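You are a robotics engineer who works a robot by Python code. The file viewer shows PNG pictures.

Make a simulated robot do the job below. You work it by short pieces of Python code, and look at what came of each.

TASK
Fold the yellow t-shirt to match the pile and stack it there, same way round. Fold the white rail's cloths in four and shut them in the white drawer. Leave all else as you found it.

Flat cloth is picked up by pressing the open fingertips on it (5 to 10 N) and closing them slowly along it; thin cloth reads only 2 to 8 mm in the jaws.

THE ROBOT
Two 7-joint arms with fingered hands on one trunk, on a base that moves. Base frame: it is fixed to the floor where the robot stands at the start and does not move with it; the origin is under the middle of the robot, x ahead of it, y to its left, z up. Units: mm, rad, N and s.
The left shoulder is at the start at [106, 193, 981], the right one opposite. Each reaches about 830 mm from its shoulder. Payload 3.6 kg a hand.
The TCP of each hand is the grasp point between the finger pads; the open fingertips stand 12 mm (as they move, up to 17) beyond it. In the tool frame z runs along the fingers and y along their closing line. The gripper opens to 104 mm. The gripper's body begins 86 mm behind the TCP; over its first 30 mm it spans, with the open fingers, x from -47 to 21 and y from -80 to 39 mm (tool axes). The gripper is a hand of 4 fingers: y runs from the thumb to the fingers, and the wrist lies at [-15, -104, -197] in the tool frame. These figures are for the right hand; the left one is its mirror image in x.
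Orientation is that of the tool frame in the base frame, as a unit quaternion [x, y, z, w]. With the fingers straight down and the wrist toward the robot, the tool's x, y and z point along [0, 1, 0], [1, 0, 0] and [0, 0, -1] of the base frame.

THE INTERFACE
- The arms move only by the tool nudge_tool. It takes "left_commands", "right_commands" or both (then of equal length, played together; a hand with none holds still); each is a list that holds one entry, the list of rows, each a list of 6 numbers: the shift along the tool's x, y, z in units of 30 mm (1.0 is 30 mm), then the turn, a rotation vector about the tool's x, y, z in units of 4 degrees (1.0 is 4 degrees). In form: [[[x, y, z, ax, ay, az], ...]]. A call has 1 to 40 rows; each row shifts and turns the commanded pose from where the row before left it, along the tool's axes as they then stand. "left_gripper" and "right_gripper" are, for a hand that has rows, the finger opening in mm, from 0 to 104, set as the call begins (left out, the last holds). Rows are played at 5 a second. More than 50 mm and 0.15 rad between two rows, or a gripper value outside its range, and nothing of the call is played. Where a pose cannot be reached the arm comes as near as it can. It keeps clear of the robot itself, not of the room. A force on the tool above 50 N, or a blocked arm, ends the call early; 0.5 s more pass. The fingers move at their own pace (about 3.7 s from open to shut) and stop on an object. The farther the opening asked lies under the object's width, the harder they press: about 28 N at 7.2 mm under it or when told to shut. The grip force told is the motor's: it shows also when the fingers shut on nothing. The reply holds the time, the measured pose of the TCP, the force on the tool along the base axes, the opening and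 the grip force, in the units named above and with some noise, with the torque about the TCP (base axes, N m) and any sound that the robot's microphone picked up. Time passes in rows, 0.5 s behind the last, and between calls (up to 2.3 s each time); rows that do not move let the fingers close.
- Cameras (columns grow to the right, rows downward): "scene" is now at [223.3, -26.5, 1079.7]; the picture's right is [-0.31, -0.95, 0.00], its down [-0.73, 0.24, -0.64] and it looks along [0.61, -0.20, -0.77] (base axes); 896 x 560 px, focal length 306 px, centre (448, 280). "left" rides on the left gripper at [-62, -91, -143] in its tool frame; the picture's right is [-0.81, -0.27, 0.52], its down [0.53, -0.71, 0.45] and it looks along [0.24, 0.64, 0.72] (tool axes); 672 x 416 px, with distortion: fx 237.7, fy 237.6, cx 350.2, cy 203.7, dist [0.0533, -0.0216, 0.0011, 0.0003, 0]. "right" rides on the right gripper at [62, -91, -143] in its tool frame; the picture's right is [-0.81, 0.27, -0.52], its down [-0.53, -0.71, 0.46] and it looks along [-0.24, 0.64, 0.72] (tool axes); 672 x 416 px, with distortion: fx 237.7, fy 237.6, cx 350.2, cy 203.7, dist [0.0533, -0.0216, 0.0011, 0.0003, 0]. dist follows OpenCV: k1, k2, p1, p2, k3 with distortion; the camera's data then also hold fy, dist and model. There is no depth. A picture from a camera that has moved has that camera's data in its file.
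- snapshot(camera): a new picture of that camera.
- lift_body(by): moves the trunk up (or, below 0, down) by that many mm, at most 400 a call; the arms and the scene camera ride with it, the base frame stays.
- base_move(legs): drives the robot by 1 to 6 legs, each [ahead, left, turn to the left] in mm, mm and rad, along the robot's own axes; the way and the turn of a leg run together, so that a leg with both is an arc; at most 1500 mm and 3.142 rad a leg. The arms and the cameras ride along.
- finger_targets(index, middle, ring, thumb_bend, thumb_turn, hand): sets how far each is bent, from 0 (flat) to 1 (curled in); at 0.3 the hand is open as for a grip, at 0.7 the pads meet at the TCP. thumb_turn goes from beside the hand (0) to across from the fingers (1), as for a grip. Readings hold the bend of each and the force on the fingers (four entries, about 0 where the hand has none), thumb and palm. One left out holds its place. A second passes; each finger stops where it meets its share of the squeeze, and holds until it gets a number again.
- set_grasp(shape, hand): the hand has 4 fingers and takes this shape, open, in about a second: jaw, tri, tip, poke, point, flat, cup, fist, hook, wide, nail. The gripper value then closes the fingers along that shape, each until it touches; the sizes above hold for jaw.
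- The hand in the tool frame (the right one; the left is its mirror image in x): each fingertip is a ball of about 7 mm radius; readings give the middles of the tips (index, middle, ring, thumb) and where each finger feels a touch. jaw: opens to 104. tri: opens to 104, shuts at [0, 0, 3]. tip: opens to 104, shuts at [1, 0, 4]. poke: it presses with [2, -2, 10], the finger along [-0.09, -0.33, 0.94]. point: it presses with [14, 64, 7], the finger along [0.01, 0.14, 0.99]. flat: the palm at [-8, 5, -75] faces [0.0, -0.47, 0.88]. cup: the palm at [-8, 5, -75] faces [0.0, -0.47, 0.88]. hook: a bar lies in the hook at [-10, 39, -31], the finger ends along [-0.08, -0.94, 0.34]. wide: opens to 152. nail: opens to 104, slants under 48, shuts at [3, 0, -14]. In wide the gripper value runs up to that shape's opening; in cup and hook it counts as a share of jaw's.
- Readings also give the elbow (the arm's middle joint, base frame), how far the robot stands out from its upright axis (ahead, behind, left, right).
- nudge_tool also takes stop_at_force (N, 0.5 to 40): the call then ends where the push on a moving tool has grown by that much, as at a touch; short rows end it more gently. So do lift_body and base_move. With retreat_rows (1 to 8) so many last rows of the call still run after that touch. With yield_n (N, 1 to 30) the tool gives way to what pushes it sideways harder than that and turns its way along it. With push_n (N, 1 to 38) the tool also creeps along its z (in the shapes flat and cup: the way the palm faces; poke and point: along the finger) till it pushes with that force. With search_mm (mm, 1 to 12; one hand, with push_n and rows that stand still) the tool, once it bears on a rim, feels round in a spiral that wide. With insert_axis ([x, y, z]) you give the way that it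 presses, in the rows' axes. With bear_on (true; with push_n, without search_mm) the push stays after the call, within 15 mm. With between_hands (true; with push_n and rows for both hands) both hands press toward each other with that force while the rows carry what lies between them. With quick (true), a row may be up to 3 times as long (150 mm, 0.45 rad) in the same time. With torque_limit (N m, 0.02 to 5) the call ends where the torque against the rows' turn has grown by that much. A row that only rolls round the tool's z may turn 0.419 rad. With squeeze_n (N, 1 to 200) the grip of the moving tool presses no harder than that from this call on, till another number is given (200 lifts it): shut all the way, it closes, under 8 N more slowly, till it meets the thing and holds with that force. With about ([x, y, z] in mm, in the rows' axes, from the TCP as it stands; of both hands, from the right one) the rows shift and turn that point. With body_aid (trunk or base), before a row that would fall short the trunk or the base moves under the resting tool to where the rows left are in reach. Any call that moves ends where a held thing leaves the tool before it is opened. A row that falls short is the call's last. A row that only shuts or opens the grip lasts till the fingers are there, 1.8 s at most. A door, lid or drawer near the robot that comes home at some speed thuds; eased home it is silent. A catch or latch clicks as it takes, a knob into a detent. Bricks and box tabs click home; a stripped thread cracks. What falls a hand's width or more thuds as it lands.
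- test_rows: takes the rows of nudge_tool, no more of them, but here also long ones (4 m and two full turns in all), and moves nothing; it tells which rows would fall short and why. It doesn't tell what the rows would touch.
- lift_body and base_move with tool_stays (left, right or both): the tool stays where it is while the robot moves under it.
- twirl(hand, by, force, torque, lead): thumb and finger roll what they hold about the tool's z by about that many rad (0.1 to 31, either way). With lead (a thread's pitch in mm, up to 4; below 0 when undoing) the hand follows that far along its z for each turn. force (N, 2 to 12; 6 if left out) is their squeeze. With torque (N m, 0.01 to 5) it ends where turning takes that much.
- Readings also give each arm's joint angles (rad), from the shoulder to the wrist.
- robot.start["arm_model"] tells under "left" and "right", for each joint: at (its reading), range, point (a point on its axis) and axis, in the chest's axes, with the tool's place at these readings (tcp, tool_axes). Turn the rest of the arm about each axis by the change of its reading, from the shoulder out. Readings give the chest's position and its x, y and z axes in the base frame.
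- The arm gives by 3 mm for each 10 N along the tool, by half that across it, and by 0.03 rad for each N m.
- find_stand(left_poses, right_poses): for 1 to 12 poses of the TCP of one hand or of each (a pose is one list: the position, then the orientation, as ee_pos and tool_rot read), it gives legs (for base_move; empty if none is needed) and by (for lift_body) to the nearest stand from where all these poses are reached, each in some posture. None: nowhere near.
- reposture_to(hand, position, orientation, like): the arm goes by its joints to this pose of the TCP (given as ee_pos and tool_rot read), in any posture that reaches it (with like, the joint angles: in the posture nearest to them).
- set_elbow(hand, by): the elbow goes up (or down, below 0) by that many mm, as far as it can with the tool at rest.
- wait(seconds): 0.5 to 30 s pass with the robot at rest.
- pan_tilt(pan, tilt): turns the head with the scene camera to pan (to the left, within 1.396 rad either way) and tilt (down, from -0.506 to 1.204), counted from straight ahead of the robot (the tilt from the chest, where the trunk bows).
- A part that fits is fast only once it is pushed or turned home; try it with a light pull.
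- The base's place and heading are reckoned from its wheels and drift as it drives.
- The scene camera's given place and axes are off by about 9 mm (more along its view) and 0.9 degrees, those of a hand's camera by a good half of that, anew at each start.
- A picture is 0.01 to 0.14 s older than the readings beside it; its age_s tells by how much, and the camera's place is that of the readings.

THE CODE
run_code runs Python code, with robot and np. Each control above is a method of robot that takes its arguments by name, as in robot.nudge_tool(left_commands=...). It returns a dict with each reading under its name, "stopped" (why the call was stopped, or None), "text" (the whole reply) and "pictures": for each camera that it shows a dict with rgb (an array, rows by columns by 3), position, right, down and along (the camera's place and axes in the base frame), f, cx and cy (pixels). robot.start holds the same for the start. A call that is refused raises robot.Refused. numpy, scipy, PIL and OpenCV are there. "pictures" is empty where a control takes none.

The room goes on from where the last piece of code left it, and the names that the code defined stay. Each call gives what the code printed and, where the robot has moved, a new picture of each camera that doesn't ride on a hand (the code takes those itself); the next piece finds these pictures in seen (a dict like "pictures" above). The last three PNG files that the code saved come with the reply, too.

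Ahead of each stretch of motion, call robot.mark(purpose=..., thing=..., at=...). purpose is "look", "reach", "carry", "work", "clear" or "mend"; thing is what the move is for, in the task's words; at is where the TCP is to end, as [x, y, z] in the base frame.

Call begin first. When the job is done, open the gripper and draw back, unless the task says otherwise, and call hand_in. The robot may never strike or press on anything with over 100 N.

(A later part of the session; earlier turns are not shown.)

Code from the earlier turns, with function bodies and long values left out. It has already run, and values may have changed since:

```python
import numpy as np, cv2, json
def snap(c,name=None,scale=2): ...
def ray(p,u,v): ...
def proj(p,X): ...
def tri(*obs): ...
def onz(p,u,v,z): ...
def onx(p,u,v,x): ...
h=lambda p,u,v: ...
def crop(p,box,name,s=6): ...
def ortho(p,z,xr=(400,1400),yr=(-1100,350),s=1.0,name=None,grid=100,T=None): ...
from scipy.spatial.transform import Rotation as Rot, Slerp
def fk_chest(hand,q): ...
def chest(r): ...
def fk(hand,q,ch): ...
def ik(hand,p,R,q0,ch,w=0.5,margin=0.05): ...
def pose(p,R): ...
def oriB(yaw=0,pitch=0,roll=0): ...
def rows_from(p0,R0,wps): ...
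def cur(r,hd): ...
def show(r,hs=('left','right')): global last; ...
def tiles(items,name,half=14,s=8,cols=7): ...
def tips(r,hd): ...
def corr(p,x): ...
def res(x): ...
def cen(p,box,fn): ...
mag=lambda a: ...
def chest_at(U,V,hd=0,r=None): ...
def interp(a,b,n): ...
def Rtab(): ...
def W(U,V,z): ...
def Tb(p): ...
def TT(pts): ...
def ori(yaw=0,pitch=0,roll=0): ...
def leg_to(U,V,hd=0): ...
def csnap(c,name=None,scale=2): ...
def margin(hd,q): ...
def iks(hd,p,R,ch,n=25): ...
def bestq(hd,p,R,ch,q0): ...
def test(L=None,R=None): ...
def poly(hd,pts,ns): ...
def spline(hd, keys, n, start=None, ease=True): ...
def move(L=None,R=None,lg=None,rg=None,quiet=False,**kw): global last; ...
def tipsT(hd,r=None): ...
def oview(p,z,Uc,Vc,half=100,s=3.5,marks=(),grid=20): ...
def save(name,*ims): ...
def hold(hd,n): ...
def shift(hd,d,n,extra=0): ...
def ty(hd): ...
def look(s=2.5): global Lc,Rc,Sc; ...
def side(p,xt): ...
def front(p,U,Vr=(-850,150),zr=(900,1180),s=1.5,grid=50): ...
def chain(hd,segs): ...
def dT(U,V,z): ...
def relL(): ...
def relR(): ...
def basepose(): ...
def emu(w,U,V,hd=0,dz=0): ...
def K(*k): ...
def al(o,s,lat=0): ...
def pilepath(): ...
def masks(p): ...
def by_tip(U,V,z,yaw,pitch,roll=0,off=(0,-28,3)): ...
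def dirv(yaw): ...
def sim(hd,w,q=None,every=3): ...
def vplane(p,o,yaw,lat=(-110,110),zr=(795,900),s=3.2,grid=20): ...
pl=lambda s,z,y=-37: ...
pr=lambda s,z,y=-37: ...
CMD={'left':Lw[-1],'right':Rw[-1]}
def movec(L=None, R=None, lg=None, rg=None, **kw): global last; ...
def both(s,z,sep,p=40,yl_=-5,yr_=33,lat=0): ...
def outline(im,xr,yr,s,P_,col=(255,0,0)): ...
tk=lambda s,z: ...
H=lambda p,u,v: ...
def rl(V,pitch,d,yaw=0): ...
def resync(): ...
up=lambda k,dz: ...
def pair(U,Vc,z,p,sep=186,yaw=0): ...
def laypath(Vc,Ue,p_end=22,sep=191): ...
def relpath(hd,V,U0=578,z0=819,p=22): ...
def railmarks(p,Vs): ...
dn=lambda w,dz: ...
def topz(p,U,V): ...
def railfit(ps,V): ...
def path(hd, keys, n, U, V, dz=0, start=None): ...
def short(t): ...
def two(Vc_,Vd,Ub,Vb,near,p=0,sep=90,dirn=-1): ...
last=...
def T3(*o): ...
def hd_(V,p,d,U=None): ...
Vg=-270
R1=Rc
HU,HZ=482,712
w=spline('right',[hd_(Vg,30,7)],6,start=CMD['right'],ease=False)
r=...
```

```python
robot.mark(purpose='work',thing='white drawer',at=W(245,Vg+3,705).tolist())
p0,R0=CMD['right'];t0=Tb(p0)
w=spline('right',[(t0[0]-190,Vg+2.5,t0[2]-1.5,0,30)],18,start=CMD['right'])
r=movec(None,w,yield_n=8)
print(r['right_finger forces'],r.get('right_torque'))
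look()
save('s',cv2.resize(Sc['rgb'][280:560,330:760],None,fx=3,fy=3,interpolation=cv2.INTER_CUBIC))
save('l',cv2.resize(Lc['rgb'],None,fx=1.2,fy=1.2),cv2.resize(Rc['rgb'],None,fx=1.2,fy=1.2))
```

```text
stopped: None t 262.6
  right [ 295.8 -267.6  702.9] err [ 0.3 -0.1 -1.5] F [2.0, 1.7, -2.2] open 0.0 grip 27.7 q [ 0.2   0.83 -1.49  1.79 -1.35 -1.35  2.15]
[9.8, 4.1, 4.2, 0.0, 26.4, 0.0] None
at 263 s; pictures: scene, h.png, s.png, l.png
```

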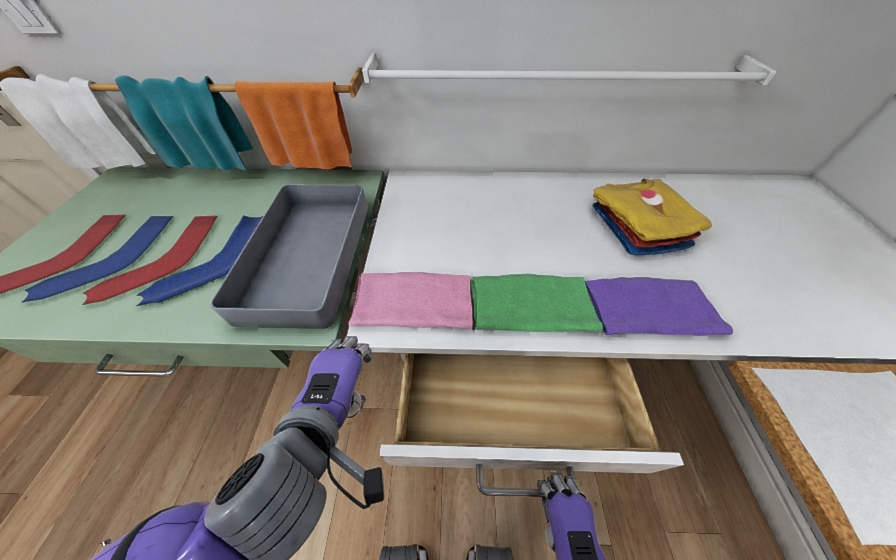

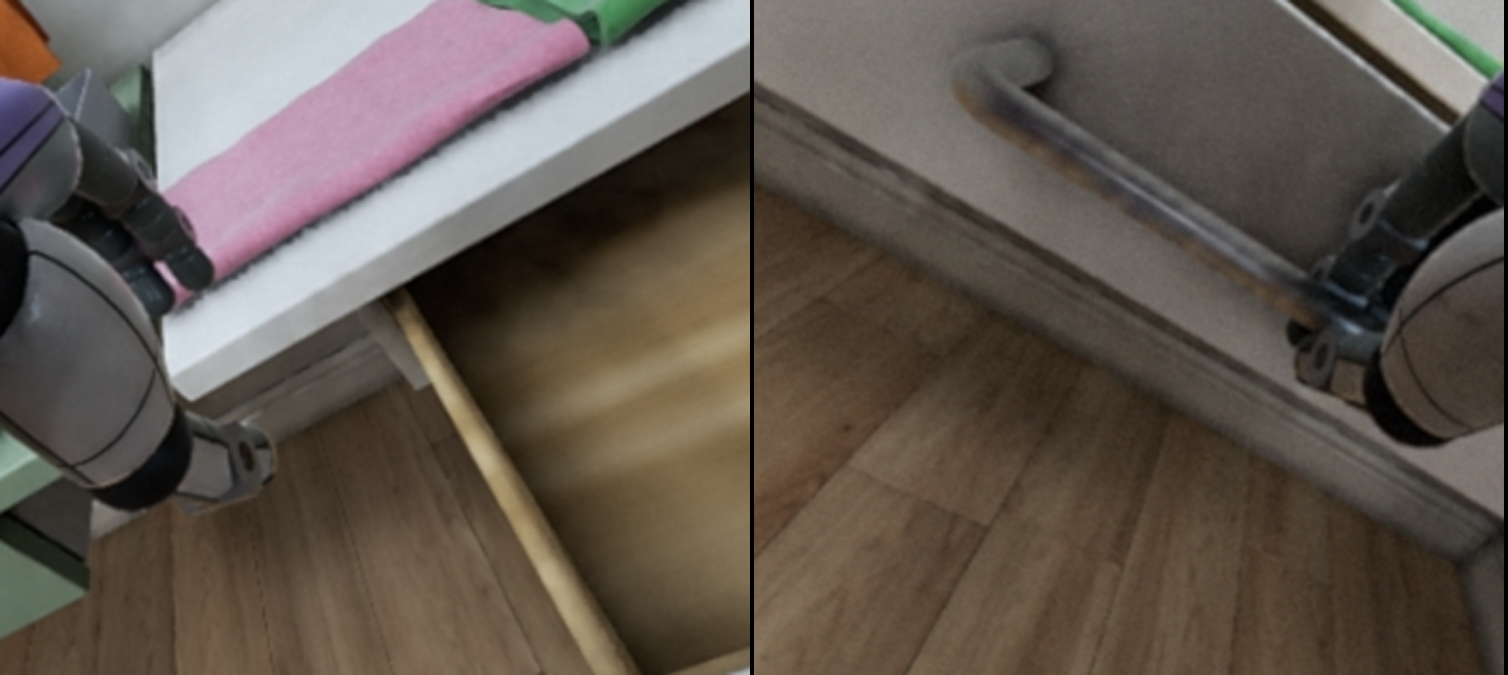

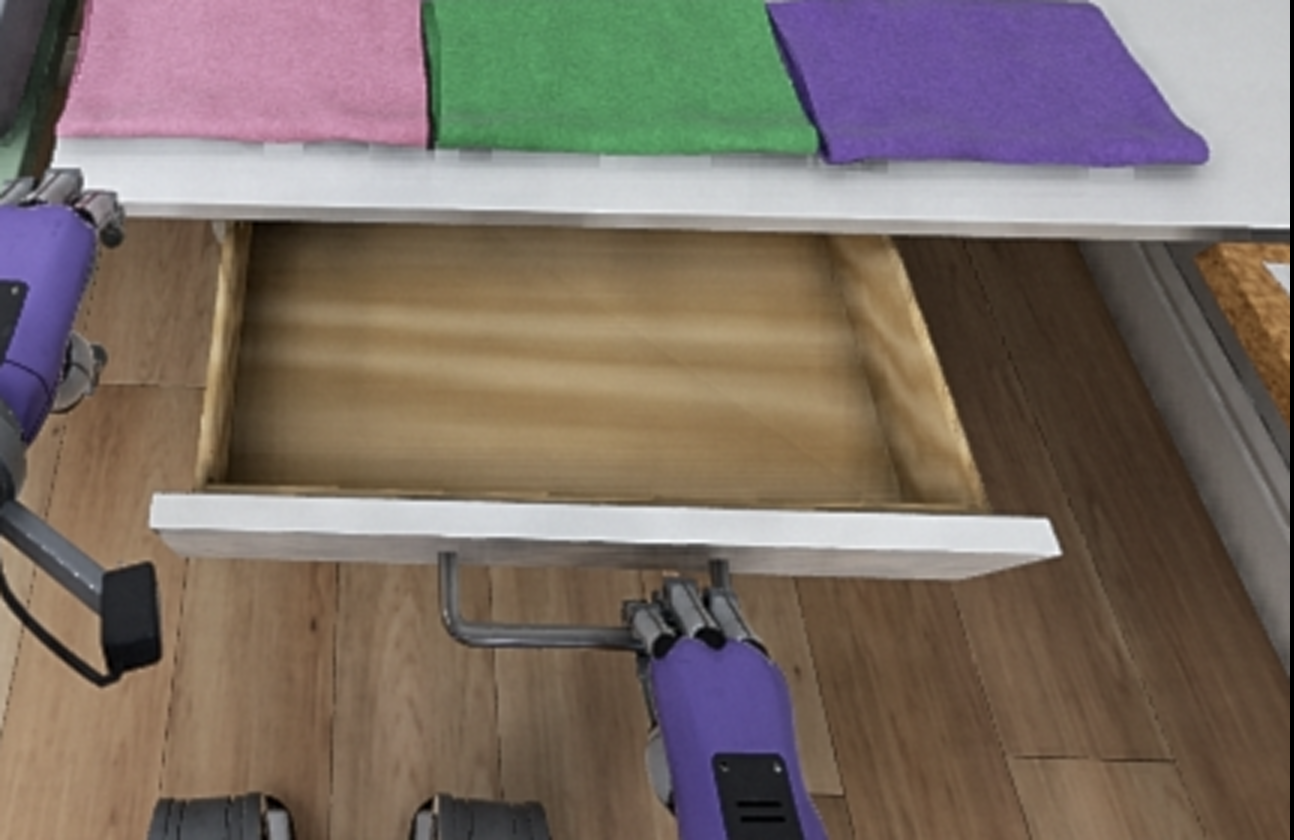

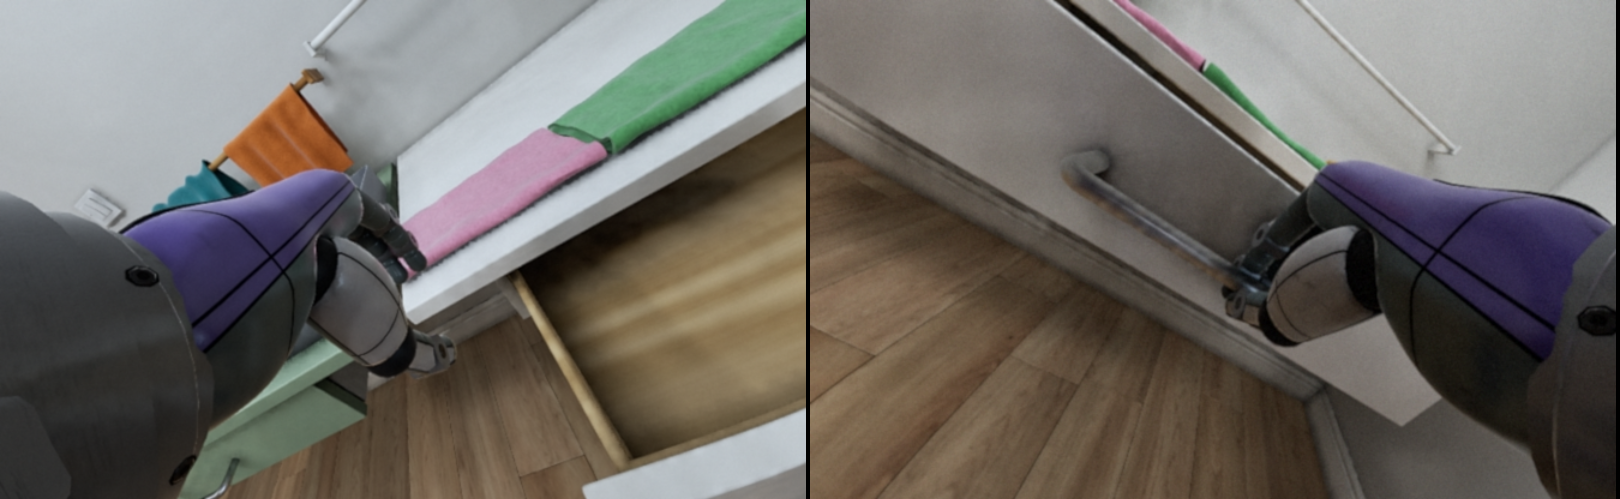

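```python
def sp(x,y): return (330+(x+.5)/3-.5,280+(y+.5)/3-.5)
print('cam',Tb(Sc['position']))
for nm,xy in dict(panelTL=(150,527),panelTR=(1061,554),panelTLb=(154,493),panelTRb=(1047,518),wallLo=(195,488),wallLi=(208,484),wallRo=(990,513),wallRi=(968,504),floorL=(229,481),floorR=(903,502),floorL2=(252,226),floorR2=(828,238),panelBL=(185,557),panelBR=(955,580)).items():
    print(nm,[Tb(onz(Sc,*sp(*xy),z)).round()[:2].tolist() for z in (665,680,745,755,765,775)])
print(T3((Sc,*sp(154,493)),(Lc,584/1.2,484/1.2)))
print(T3((Sc,*sp(208,484)),(Lc,631/1.2,462/1.2)))
```

```text
cam [ 250.4 -105.4 1350.2]
panelTL [[352.0, 32.0], [350.0, 29.0], [340.0, 16.0], [339.0, 14.0], [337.0, 12.0], [336.0, 10.0]]
panelTR [[340.0, -557.0], [338.0, -547.0], [330.0, -504.0], [328.0, -498.0], [327.0, -491.0], [326.0, -485.0]]
panelTLb [[372.0, 32.0], [370.0, 29.0], [358.0, 16.0], [356.0, 14.0], [354.0, 12.0], [353.0, 10.0]]
panelTRb [[360.0, -558.0], [358.0, -548.0], [348.0, -505.0], [346.0, -498.0], [344.0, -492.0], [343.0, -485.0]]
wallLo [[375.0, 5.0], [372.0, 3.0], [361.0, -8.0], [359.0, -10.0], [357.0, -11.0], [355.0, -13.0]]
wallLi [[378.0, -4.0], [375.0, -6.0], [363.0, -15.0], [361.0, -17.0], [359.0, -18.0], [357.0, -20.0]]
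wallRo [[363.0, -522.0], [361.0, -512.0], [350.0, -473.0], [348.0, -467.0], [347.0, -461.0], [345.0, -455.0]]
wallRi [[368.0, -509.0], [366.0, -500.0], [355.0, -462.0], [353.0, -456.0], [351.0, -450.0], [350.0, -444.0]]
floorL [[380.0, -17.0], [377.0, -19.0], [364.0, -28.0], [363.0, -29.0], [361.0, -30.0], [359.0, -32.0]]
floorR [[370.0, -467.0], [367.0, -459.0], [356.0, -424.0], [354.0, -419.0], [352.0, -414.0], [350.0, -409.0]]
floorL2 [[563.0, -19.0], [556.0, -21.0], [527.0, -29.0], [522.0, -30.0], [518.0, -32.0], [513.0, -33.0]]
floorR2 [[555.0, -475.0], [548.0, -467.0], [520.0, -432.0], [515.0, -427.0], [511.0, -421.0], [506.0, -416.0]]
panelBL [[335.0, 7.0], [334.0, 4.0], [325.0, -6.0], [324.0, -8.0], [323.0, -10.0], [322.0, -11.0]]
panelBR [[326.0, -483.0], [324.0, -475.0], [317.0, -439.0], [316.0, -434.0], [314.0, -428.0], [313.0, -423.0]]
(array([353.4,  10. , 768.3]), [1.4, 1.4])
(array([361. , -17. , 750.4]), [1.2, 1.2])
at 263 s; pictures: none, as the robot has not moved
```

```python
resync();t0=Tb(CMD['right'][0])
w=interp(CMD['right'],(W(t0[0]-50,t0[1]+1.2,t0[2]-0.5),CMD['right'][1]),8)
r=movec(None,w,stop_at_force=15)
look()
def cloud(hd,op=46):
    P=[]
    def box(x,y,z,st=8):
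        g=np.meshgrid(np.linspace(*x,max(2,int((x[1]-x[0])/st)+1)),np.linspace(*y,max(2,int((y[1]-y[0])/st)+1)),np.linspace(*z,max(2,int((z[1]-z[0])/st)+1)));P.append(np.stack([a.ravel() for a in g],1))
    def sph(c,r_):
        d=np.random.RandomState(0).randn(400,3);P.append(np.array(c)+r_*d/np.linalg.norm(d,axis=1)[:,None])
    box((-36,14),(-op/2-15,op/2+15),(-15,11));box((-47,24),(-60,op/2+27),(-86,-15));box((-47,21),(-80,39),(-116,-86));box((-52,24),(-125,25),(-165,-116))
    sph((-15,-104,-197),55);sph((62,-91,-143),28)
    P=np.vstack(P)
    if hd=='left': P=P*[-1,1,1]
    return P
from scipy.spatial import cKDTree
CL,CR=cloud('left'),cloud('right')
def gap(wl,wr):
    return [round(cKDTree(CL@a[1].T+a[0]).query(CR@b[1].T+b[0])[0].min()) for a,b in zip(wl,wr)]
save('p',ortho(Sc,803,xr=(520,740),yr=(-200,140),s=3.5,T=TT,grid=20))
```

```text
stopped: None t 265.0
  right [ 245.1 -266.7  702.6] err [-0.7 -0.3  0.2] F [2.1, 1.4, -0.2] open 0.0 grip 28.2 q [ 0.11  0.81 -1.52  1.75 -1.44 -1.43  2.19]
at 265 s; pictures: scene, h.png, p.png
```

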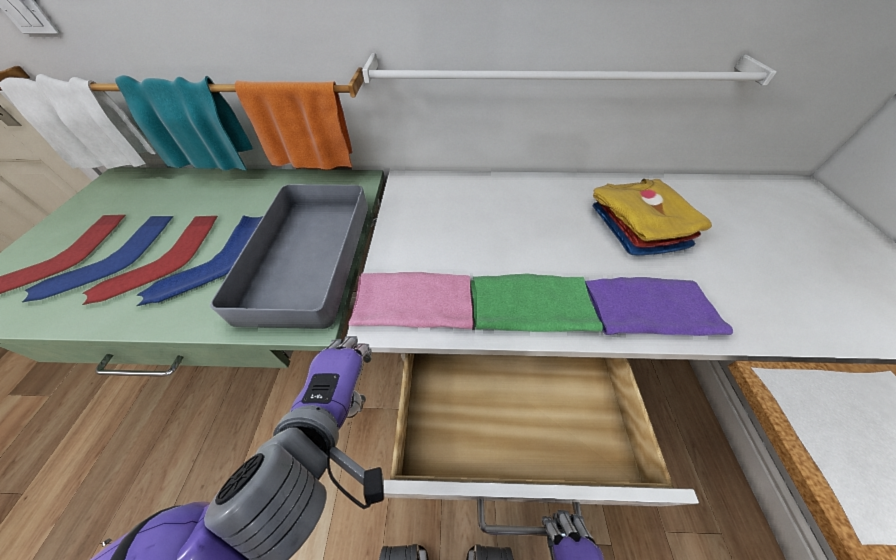

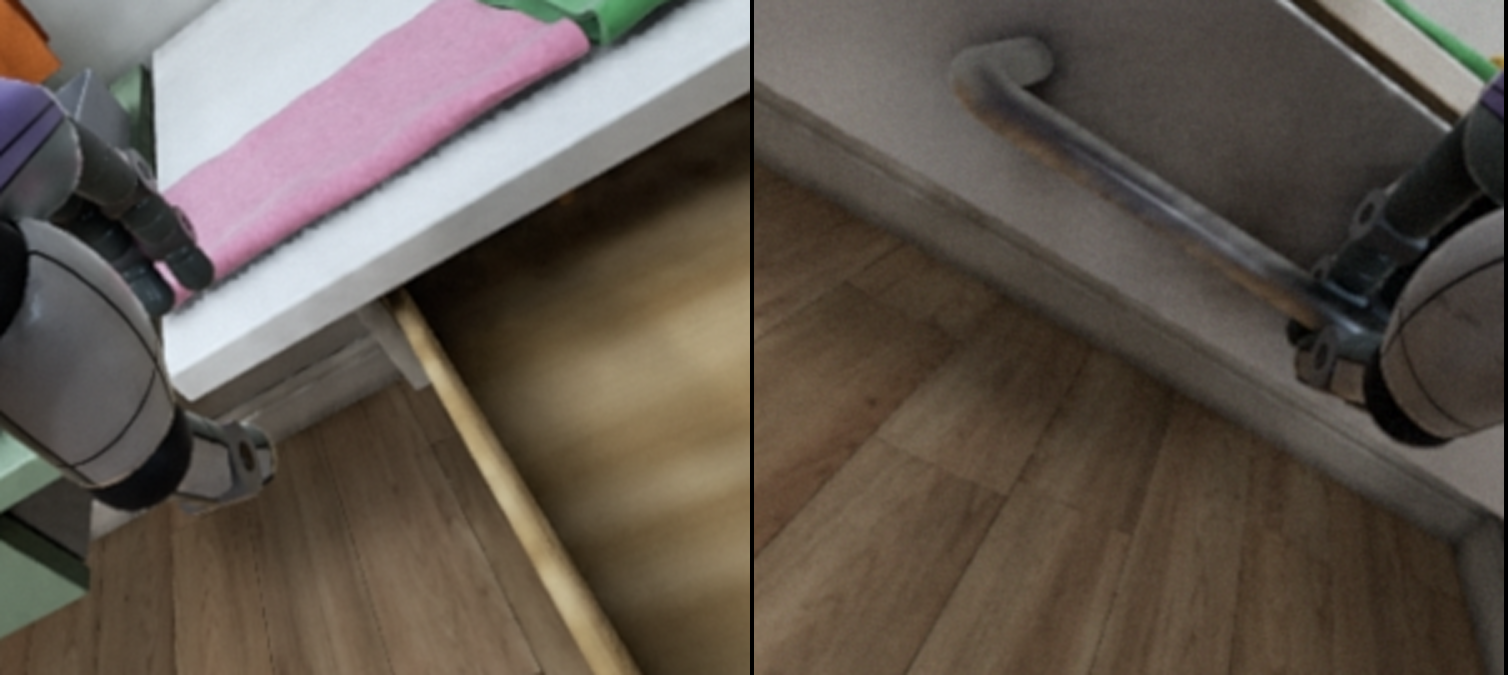

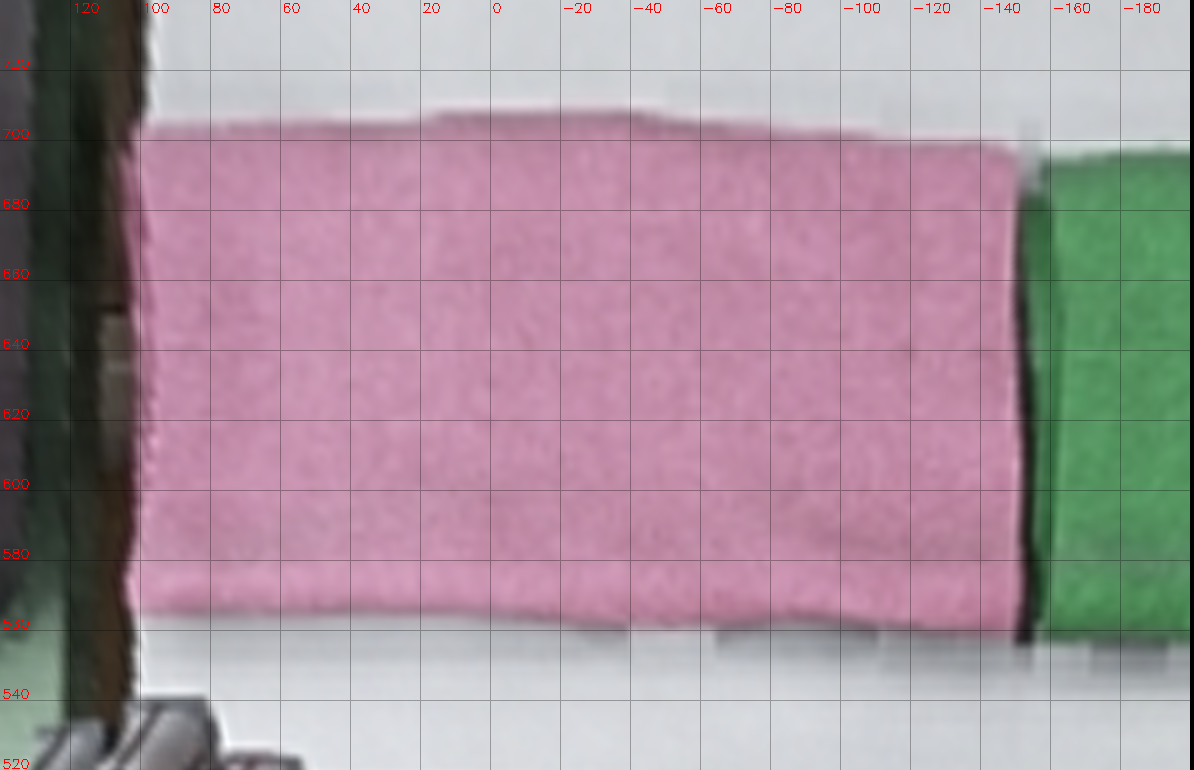

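```python
resync();t0=Tb(CMD['right'][0]);print(t0)
Vp=-21;Un,Uf=583,671
wo=interp(CMD['right'],(W(t0[0]-3,t0[1],t0[2]+3),CMD['right'][1]),7)
wr=spline('right',[(234,-266,750,0,27),(245,-255,812,12,18),(350,-205,865,48,8),(500,-105,872,82,0),(Un,Vp,838,90,0)],30,start=wo[-1])
wl=spline('left',[(520,50,895,-35,10),(640,15,880,-80,0),(Uf,Vp,838,-90,0)],26,start=CMD['left']);wl+=[wl[-1]]*4
print(short(test([CMD['left']]*7+wl,wo+wr)))
print(gap(wl,wr))
o=sim('left',wl);o2=sim('right',wo+wr)
for x in o[::5]: print('L',x[0].round(),x[1].round(),x[2].round(),x[3].round(2))
for x in o2[::5]: print('R',x[0].round(),x[1].round(),x[2].round(),x[3].round(2))
```

```text
[ 245.1 -266.7  702.6]
right hand would fall short: row 13, 14, 15, 16, 17, 18, 19, 20, 21, 22, 23, 24, 25, 26, 27, 28, 29, 30, 31, 32, 33, 34, 35, 36, 37 (row 13: the arm would meet the robot's body; short by 14.0 mm and 0.052 rad; another posture of the arm reaches the last pose)
[245, 250, 255, 261, 264, 264, 265, 269, 270, 270, 266, 260, 254, 248, 235, 212, 187, 163, 139, 117, 97, 82, 70, 61, 51, 43, 34, 25, 19, 12]
left min z elbow/forearm/wrist [995, 987, 1028] max err 0.0 end q [ 1.35  0.3  -0.95  0.8   1.52 -1.26 -1.35] end elbow [ 412.4  162.5 1086.7]
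right min z elbow/forearm/wrist [1012, 936, 822] max err 14.3 end q [ 1.65  0.25 -1.83  1.25  1.9  -0.66 -0.82] end elbow [ 444.2 -342.5 1149.3]
L [ 86. 276. 995.] [152. 206. 987.] [ 270.   55. 1028.] [ 0.02  0.68 -0.61  2.49 -0.47 -1.15  0.96]
L [ 150.  331. 1037.] [ 219.  263. 1026.] [ 329.  103. 1052.] [ 0.25  0.91 -0.56  2.44  0.02 -1.02  0.82]
L [ 225.  350. 1078.] [ 302.  293. 1065.] [ 427.  143. 1072.] [ 0.68  1.02 -0.72  2.18  0.73 -0.82  0.31]
L [ 304.  309. 1074.] [ 391.  268. 1066.] [ 541.  143. 1080.] [ 1.02  0.83 -0.85  1.76  1.29 -0.97 -0.45]
L [ 376.  238. 1081.] [ 469.  214. 1068.] [ 640.  119. 1076.] [ 1.25  0.55 -0.91  1.26  1.49 -1.22 -0.99]
L [ 412.  162. 1087.] [ 504.  152. 1058.] [ 686.   83. 1035.] [ 1.35  0.3  -0.95  0.8   1.52 -1.26 -1.35]
R [  91. -498. 1012.] [  76. -441.  936.] [  56. -282.  822.] [ 0.11  0.81 -1.52  1.75 -1.44 -1.43  2.19]
R [  90. -499. 1013.] [  74. -441.  937.] [  54. -282.  824.] [ 0.1   0.81 -1.52  1.76 -1.44 -1.44  2.19]
R [  90. -526. 1041.] [  74. -458.  975.] [  54. -284.  887.] [ 0.07  0.94 -1.54  2.03 -1.4  -1.45  2.03]
R [ 130. -576. 1109.] [ 124. -498. 1052.] [ 118. -312.  991.] [ 0.22  1.22 -1.55  2.47 -1.12 -1.14  1.65]
R [ 222. -583. 1149.] [ 246. -506. 1096.] [ 268. -322. 1033.] [ 1.08  1.28 -1.79  2.51 -0.2  -0.67  1.1 ]
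R [ 358. -517. 1180.] [ 394. -440. 1134.] [ 415. -259. 1062.] [ 1.7   0.89 -1.99  2.21  0.75 -0.54  0.46]
R [ 431. -422. 1200.] [ 482. -353. 1154.] [ 532. -186. 1065.] [ 1.83  0.51 -2.02  1.73  1.65 -0.48 -0.38]
R [ 444. -354. 1156.] [ 508. -294. 1115.] [ 590. -133. 1040.] [ 1.68  0.29 -1.85  1.32  1.88 -0.63 -0.77]
at 265 s; pictures: scene
```

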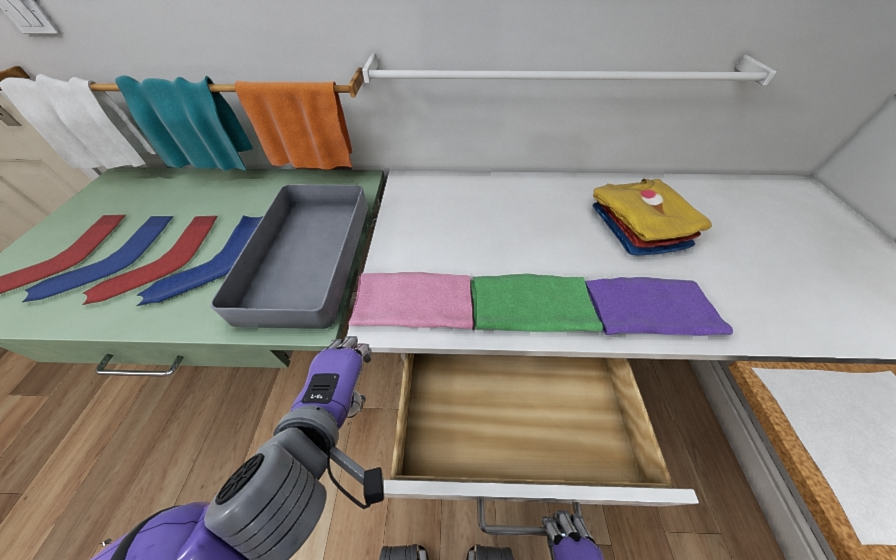

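```python
Un,Uf=581,673
wr=spline('right',[(240,-272,738,4,26),(246,-305,792,22,17),(340,-265,850,52,8),(500,-125,868,84,0),(Un,Vp,838,90,0)],31,start=wo[-1])
wl=spline('left',[(520,50,890,-35,10),(640,15,875,-80,0),(Uf,Vp,838,-90,0)],26,start=CMD['left']);wl+=[wl[-1]]*5
print(short(test([CMD['left']]*7+wl,wo+wr)))
print(gap(wl,wr))
o2=sim('right',wo+wr)
for x in o2[::5]: print('R',x[0].round(),x[1].round(),x[2].round(),x[3].round(2))
# clearance of right hand to the drawer panel (U 283..303, z<770) and table
def clear_env(hd,w):
    C=CL if hd=='left' else CR;out=[]
    for p,R in w:
        P=(C@R.T+p);P=np.array([Tb(x) for x in P[::7]])
        def bd(lo,hi): return np.linalg.norm(np.maximum(0,np.maximum(np.array(lo)-P,P-np.array(hi))),axis=1).min()
        out.append((round(bd((280,-495,665),(308,8,768))),round(bd((509,-1200,770),(1130,102,799))),round(bd((555,133,799),(1000,380,866)))))
    return out
print(clear_env('right',wr[::2]));print(clear_env('left',wl[::3]))
```

```text
every row is in reach
[245, 251, 259, 271, 284, 298, 313, 323, 327, 326, 321, 313, 304, 291, 268, 243, 217, 191, 165, 140, 118, 98, 82, 71, 63, 54, 44, 36, 28, 22, 16]
right min z elbow/forearm/wrist [1012, 936, 822] max err 0.0 end q [ 1.47  0.27 -1.52  1.26  1.61 -0.84 -0.76] end elbow [ 425.7 -348.6 1105.6]
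R [  91. -498. 1012.] [  76. -441.  936.] [  56. -282.  822.] [ 0.11  0.81 -1.52  1.75 -1.44 -1.43  2.19]
R [  90. -499. 1013.] [  74. -441.  937.] [  54. -282.  824.] [ 0.1   0.81 -1.52  1.76 -1.44 -1.44  2.19]
R [ 106. -545. 1062.] [  90. -483.  990.] [  67. -316.  889.] [ 0.12  1.03 -1.56  2.05 -1.4  -1.32  2.05]
R [ 142. -597. 1167.] [ 136. -542. 1088.] [ 127. -387.  968.] [ 0.26  1.42 -1.54  2.34 -1.29 -0.89  1.94]
R [ 179. -599. 1185.] [ 220. -538. 1122.] [ 280. -374. 1033.] [ 0.79  1.46 -1.44  2.45  0.08 -0.39  0.74]
R [ 299. -548. 1140.] [ 352. -476. 1103.] [ 418. -298. 1057.] [ 1.34  1.05 -1.58  2.19  1.05 -0.63 -0.06]
R [ 390. -456. 1127.] [ 450. -385. 1099.] [ 526. -208. 1063.] [ 1.49  0.64 -1.57  1.77  1.44 -0.79 -0.46]
R [ 421. -375. 1110.] [ 488. -311. 1081.] [ 582. -144. 1043.] [ 1.48  0.36 -1.54  1.39  1.57 -0.83 -0.68]
[(0, 232, 479), (0, 229, 480), (0, 225, 489), (14, 218, 498), (29, 202, 490), (42, 172, 460), (64, 139, 419), (92, 112, 380), (115, 84, 336), (144, 64, 289), (176, 58, 244), (205, 58, 206), (225, 53, 173), (240, 44, 145), (253, 36, 122), (263, 28, 104)]
[(127, 87, 107), (145, 83, 88), (171, 79, 74), (202, 74, 58), (235, 75, 42), (272, 73, 45), (308, 69, 53), (336, 59, 65), (348, 35, 87), (349, 28, 93), (349, 28, 93)]
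at 265 s; pictures: scene
```

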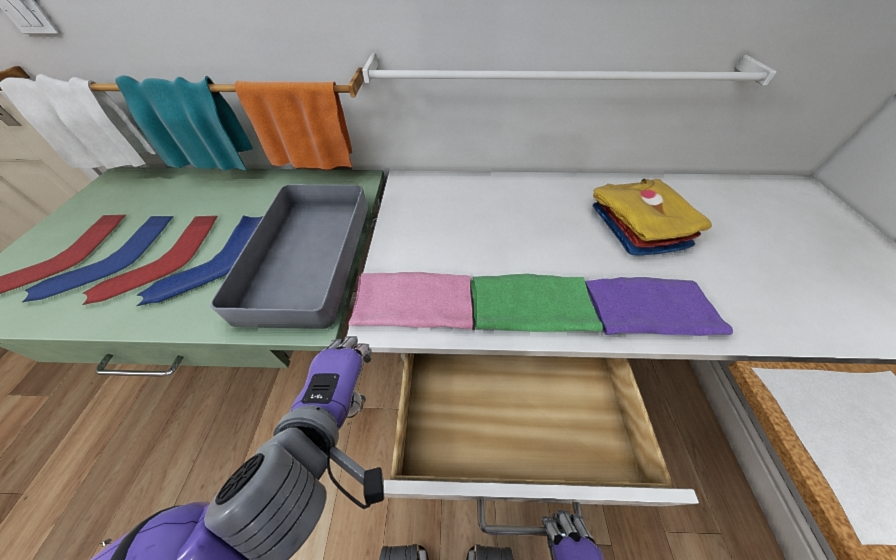

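```python
robot.mark(purpose='clear',thing='white drawer',at=W(240,-272,738).tolist())
r=movec(None,wo,None,34)
if r is not None and r['stopped'] is None:
    robot.mark(purpose='reach',thing='pink cloth',at=W(Un,Vp,813).tolist())
    wr=spline('right',[(239,-272,738,4,27),(245,-305,792,22,17),(340,-265,850,52,8),(495,-125,870,84,0),(Un-12,Vp,842,90,0)],31,start=CMD['right'])
    wl=spline('left',[(520,50,890,-35,10),(640,15,877,-80,0),(Uf,Vp,842,-90,0)],27,start=CMD['left']);wl+=[wl[-1]]*4
    r=movec(wl,wr)
look()
save('l',cv2.resize(Lc['rgb'],None,fx=1.2,fy=1.2),cv2.resize(Rc['rgb'],None,fx=1.2,fy=1.2))
save('p',ortho(Lc,803,xr=(520,740),yr=(-200,140),s=2.2,T=TT,grid=20),ortho(Rc,803,xr=(520,740),yr=(-200,140),s=2.2,T=TT,grid=20))
```

```text
stopped: None t 267.9
  right [ 240.4 -266.7  707.2] err [-1.7  0.   1.6] F [-0.1, -0.1, -0.3] open 31.7 grip 0.0 q [ 0.1   0.82 -1.52  1.77 -1.44 -1.44  2.18]
stopped: None t 274.6
  left [672.8 -20.9 842. ] err [-0.2  0.1  0. ] F [-0.3, 0.3, 0.1] open 46.9 grip 0.0 q [ 1.36  0.3  -0.98  0.79  1.56 -1.26 -1.35]
  right [567.3 -20.2 842.9] err [-1.7  0.8  0.9] F [-0.4, 0.0, 0.0] open 31.7 grip 0.0 q [ 1.45  0.3  -1.5   1.35  1.52 -0.86 -0.67]
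at 275 s; pictures: scene, h.png, l.png, p.png
```

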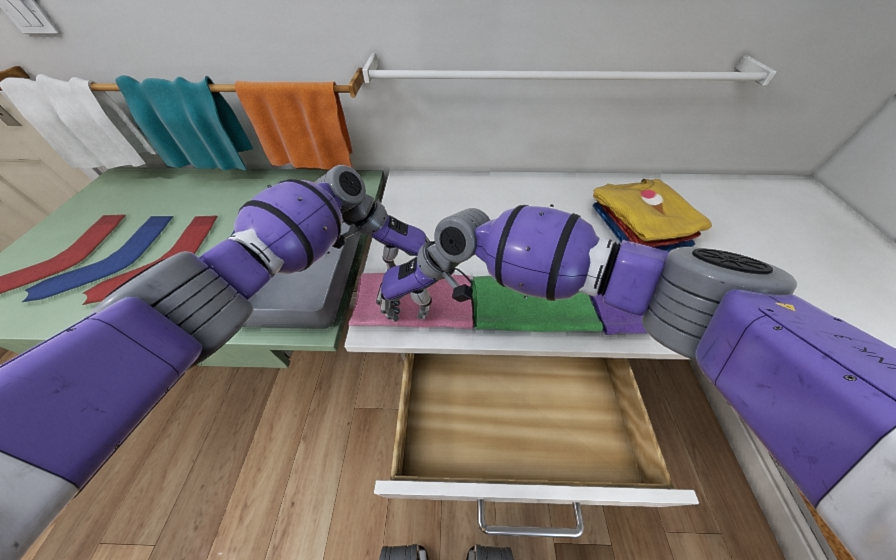

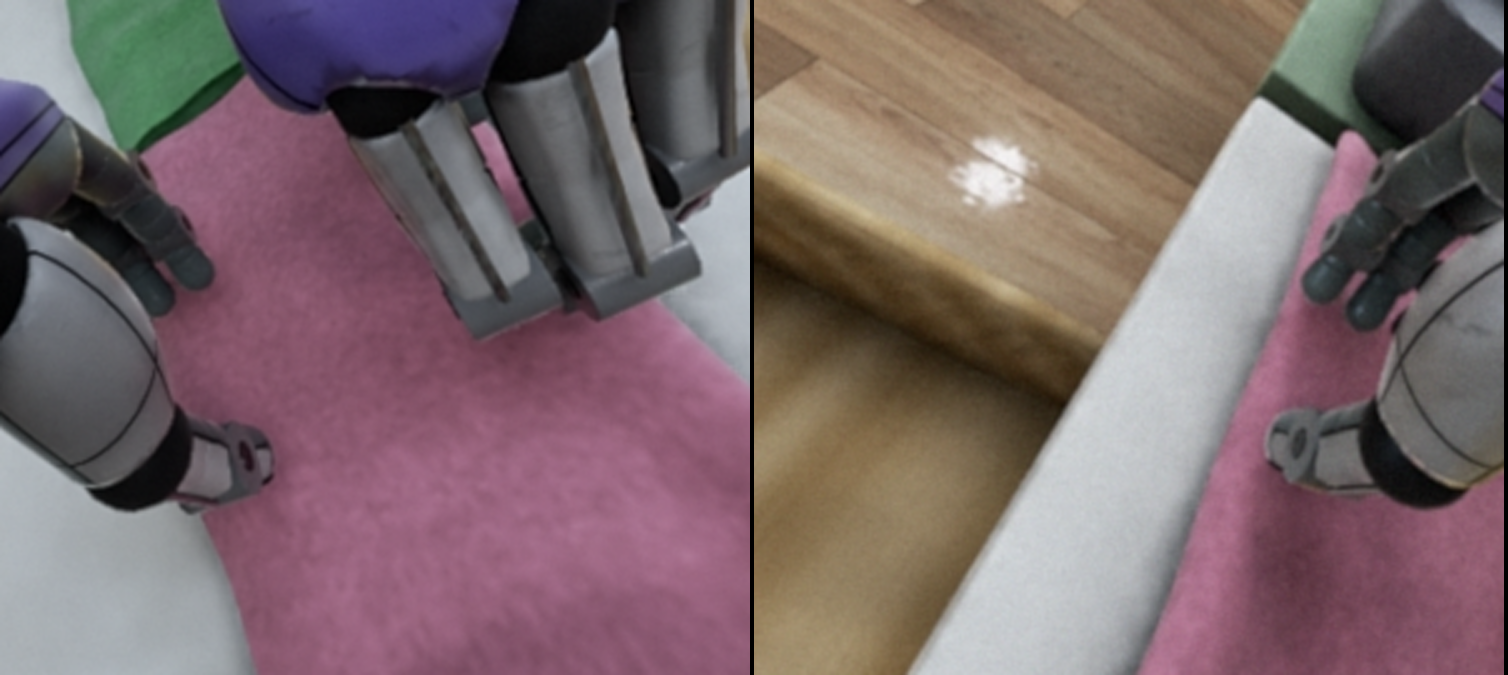

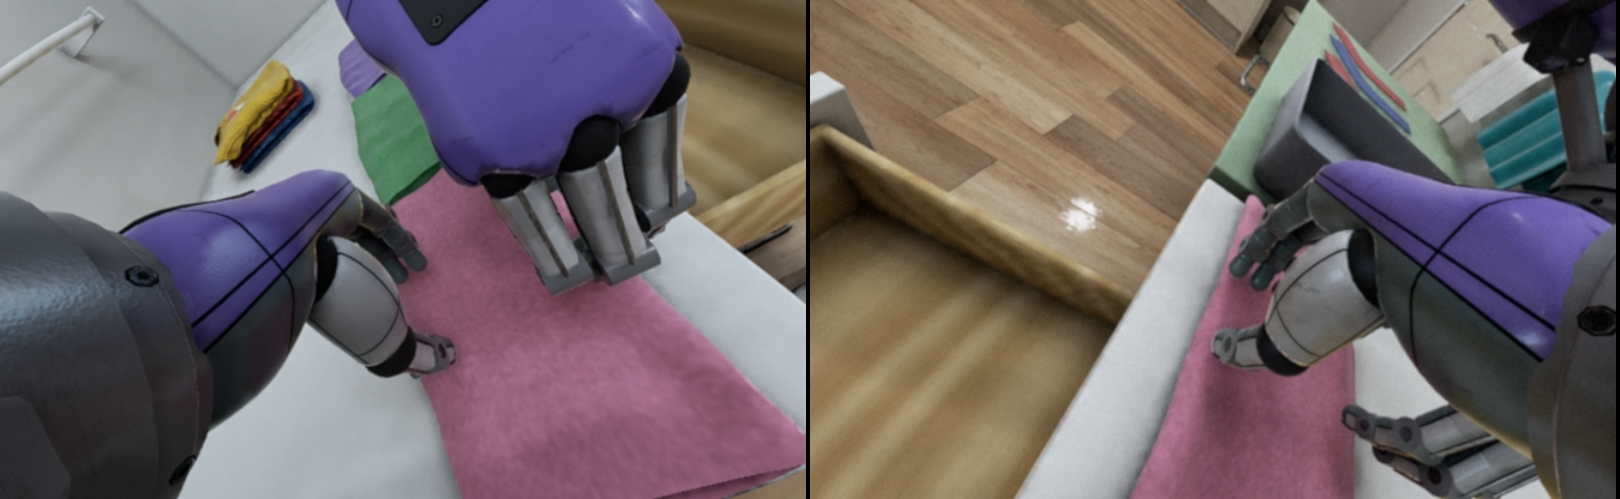

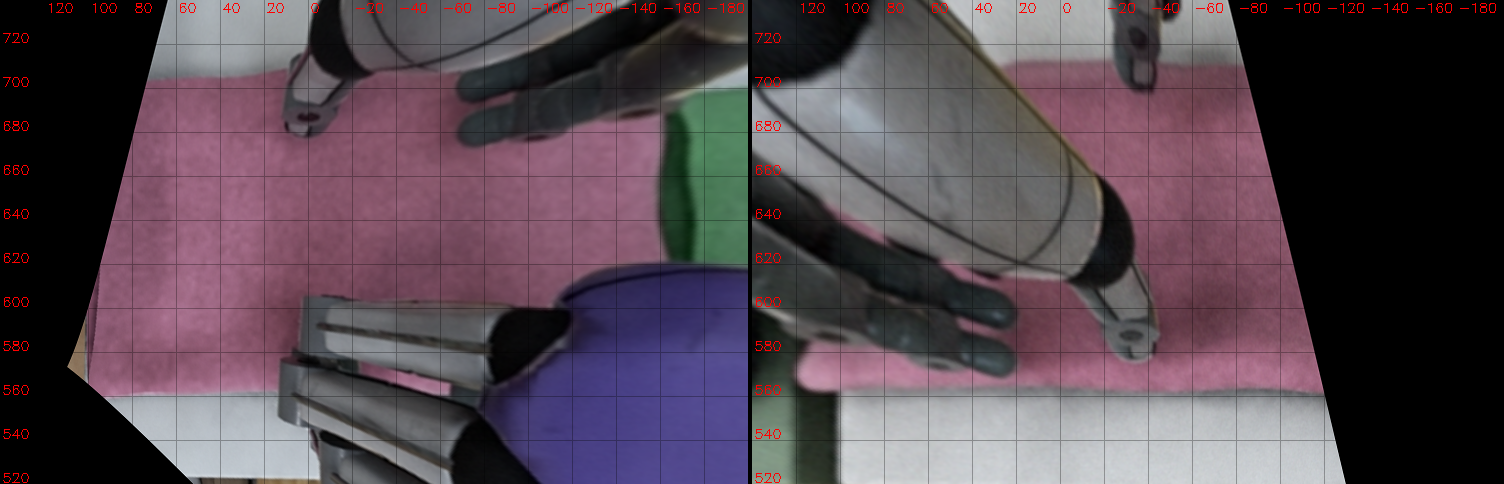

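```python
Un,Uf=583,671
wl=spline('left',[(Uf,Vp,824,-90,0)],4,start=CMD['left']);wr=spline('right',[(Un,Vp,824,90,0)],4,start=CMD['right'])
r=movec(wl,wr,44,44)
r=move(shift('left',(0,0,-4),2,4),shift('right',(0,0,-4),2,4),push_n=7)
print(tipsT('left'));print(tipsT('right'))
look()
```

```text
stopped: None t 275.7
  left [671.  -21.6 823.6] err [ 0.  -0.6 -0.4] F [-0.2, 0.4, 0.0] open 44.6 grip 0.1 q [ 1.35  0.28 -0.97  0.73  1.55 -1.24 -1.4 ]
  right [581.2 -21.2 824.6] err [-1.8 -0.2  0.6] F [-0.2, -0.2, -0.3] open 40.5 grip 0.1 q [ 1.42  0.26 -1.48  1.23  1.55 -0.86 -0.77]
stopped: None t 277.4
  left [671.2 -21.5 817.1] err [ 0.2  0.1 -2.5] rot err 0.2 F [-0.8, 1.4, 7.6] open 41.6 grip 0.1 ff [0.0, 0.0, 0.1, 0.0, 0.0, 0.1] q [ 1.35  0.26 -0.96  0.69  1.55 -1.23 -1.43]
  right [581.1 -20.4 818.1] err [-0.1  0.8 -2.5] rot err 0.4 F [0.3, -1.5, 6.9] open 44.4 grip 0.0 ff [0.0, 0.0, 0.1, 0.0, 0.0, 0.0] q [ 1.41  0.25 -1.48  1.2   1.55 -0.85 -0.8 ]
  >> left joints allow a turn about the tool's z of: [0.175, -1.396]
  >> right joints allow a turn about the tool's z of: [2.094, -0.698]
[[665.3 -49.3 813.8]
 [682.4 -50.3 813.3]
 [699.2 -50.5 816.3]
 [671.3   8.5 813.9]]
[[575.5   8.8 813.7]
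 [592.2   8.3 814.2]
 [608.3   9.4 818.5]
 [580.5 -50.6 816.2]]
at 277 s; pictures: scene, h.png
```

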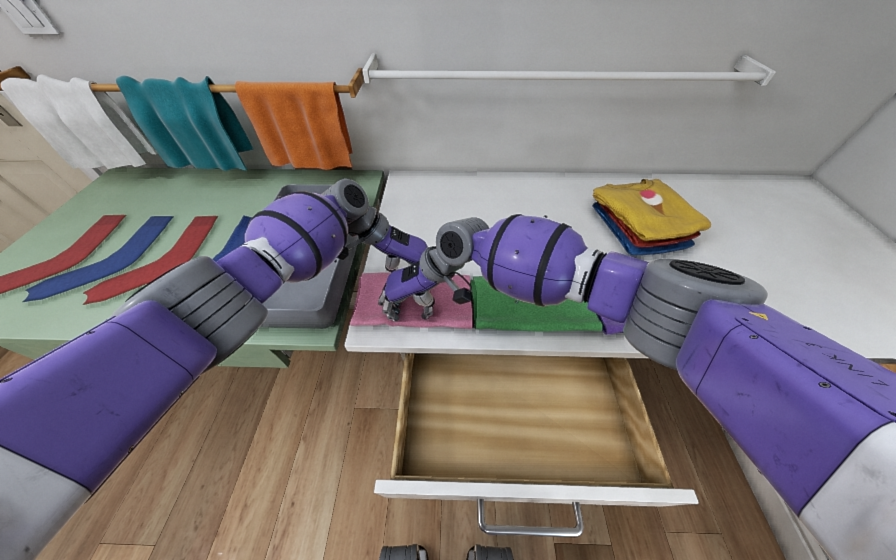

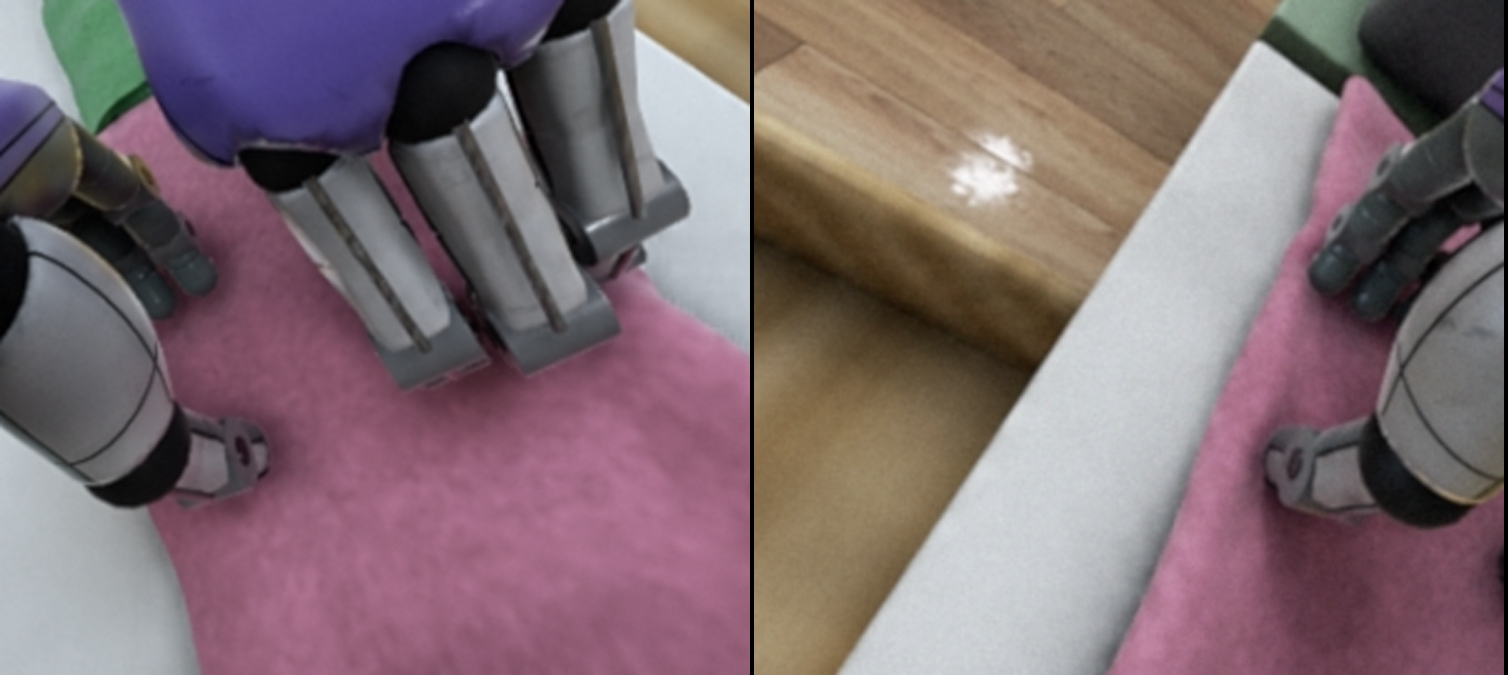

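```python
robot.mark(purpose='work',thing='pink cloth',at=W(Un,Vp,817).tolist())
p,R=cur(last,'right');R2=R@Rot.from_euler('x',-1.5,degrees=True).as_matrix()
r=move(hold('left',12),[(p,R2)]*12,0,0,push_n=7)
print(tipsT('left'));print(tipsT('right'))
look()
save('l',cv2.resize(Lc['rgb'],None,fx=1.2,fy=1.2),cv2.resize(Rc['rgb'],None,fx=1.2,fy=1.2))
```

```text
stopped: None t 280.3
  left [670.7 -22.4 817.6] err [-0.5 -0.9  0.5] rot err 0.0 F [-2.8, -1.0, 7.9] open 0.0 grip 27.9 ff [0.1, 0.0, 0.0, 0.0, 0.0, 0.0] q [ 1.35  0.26 -0.96  0.69  1.55 -1.23 -1.43]
  right [583. -20. 819.] err [1.9 0.4 0.9] rot err 0.2 F [1.8, 1.5, 5.8] open 0.0 grip 27.6 ff [0.1, 0.0, 0.1, 0.0, 0.0, 0.0] q [ 1.4   0.26 -1.46  1.2   1.57 -0.84 -0.83]
  >> left joints allow a turn about the tool's z of: [0.175, -1.396]
  >> right joints allow a turn about the tool's z of: [2.094, -0.698]
[[664.3 -27.  812.2]
 [684.3 -26.2 813.7]
 [699.2 -22.  816.6]
 [670.4 -10.  814.8]]
[[576.8 -13.5 813.5]
 [592.2 -13.8 815.2]
 [610.9 -18.3 818.4]
 [583.4 -32.2 815.5]]
at 280 s; pictures: scene, h.png, l.png
```

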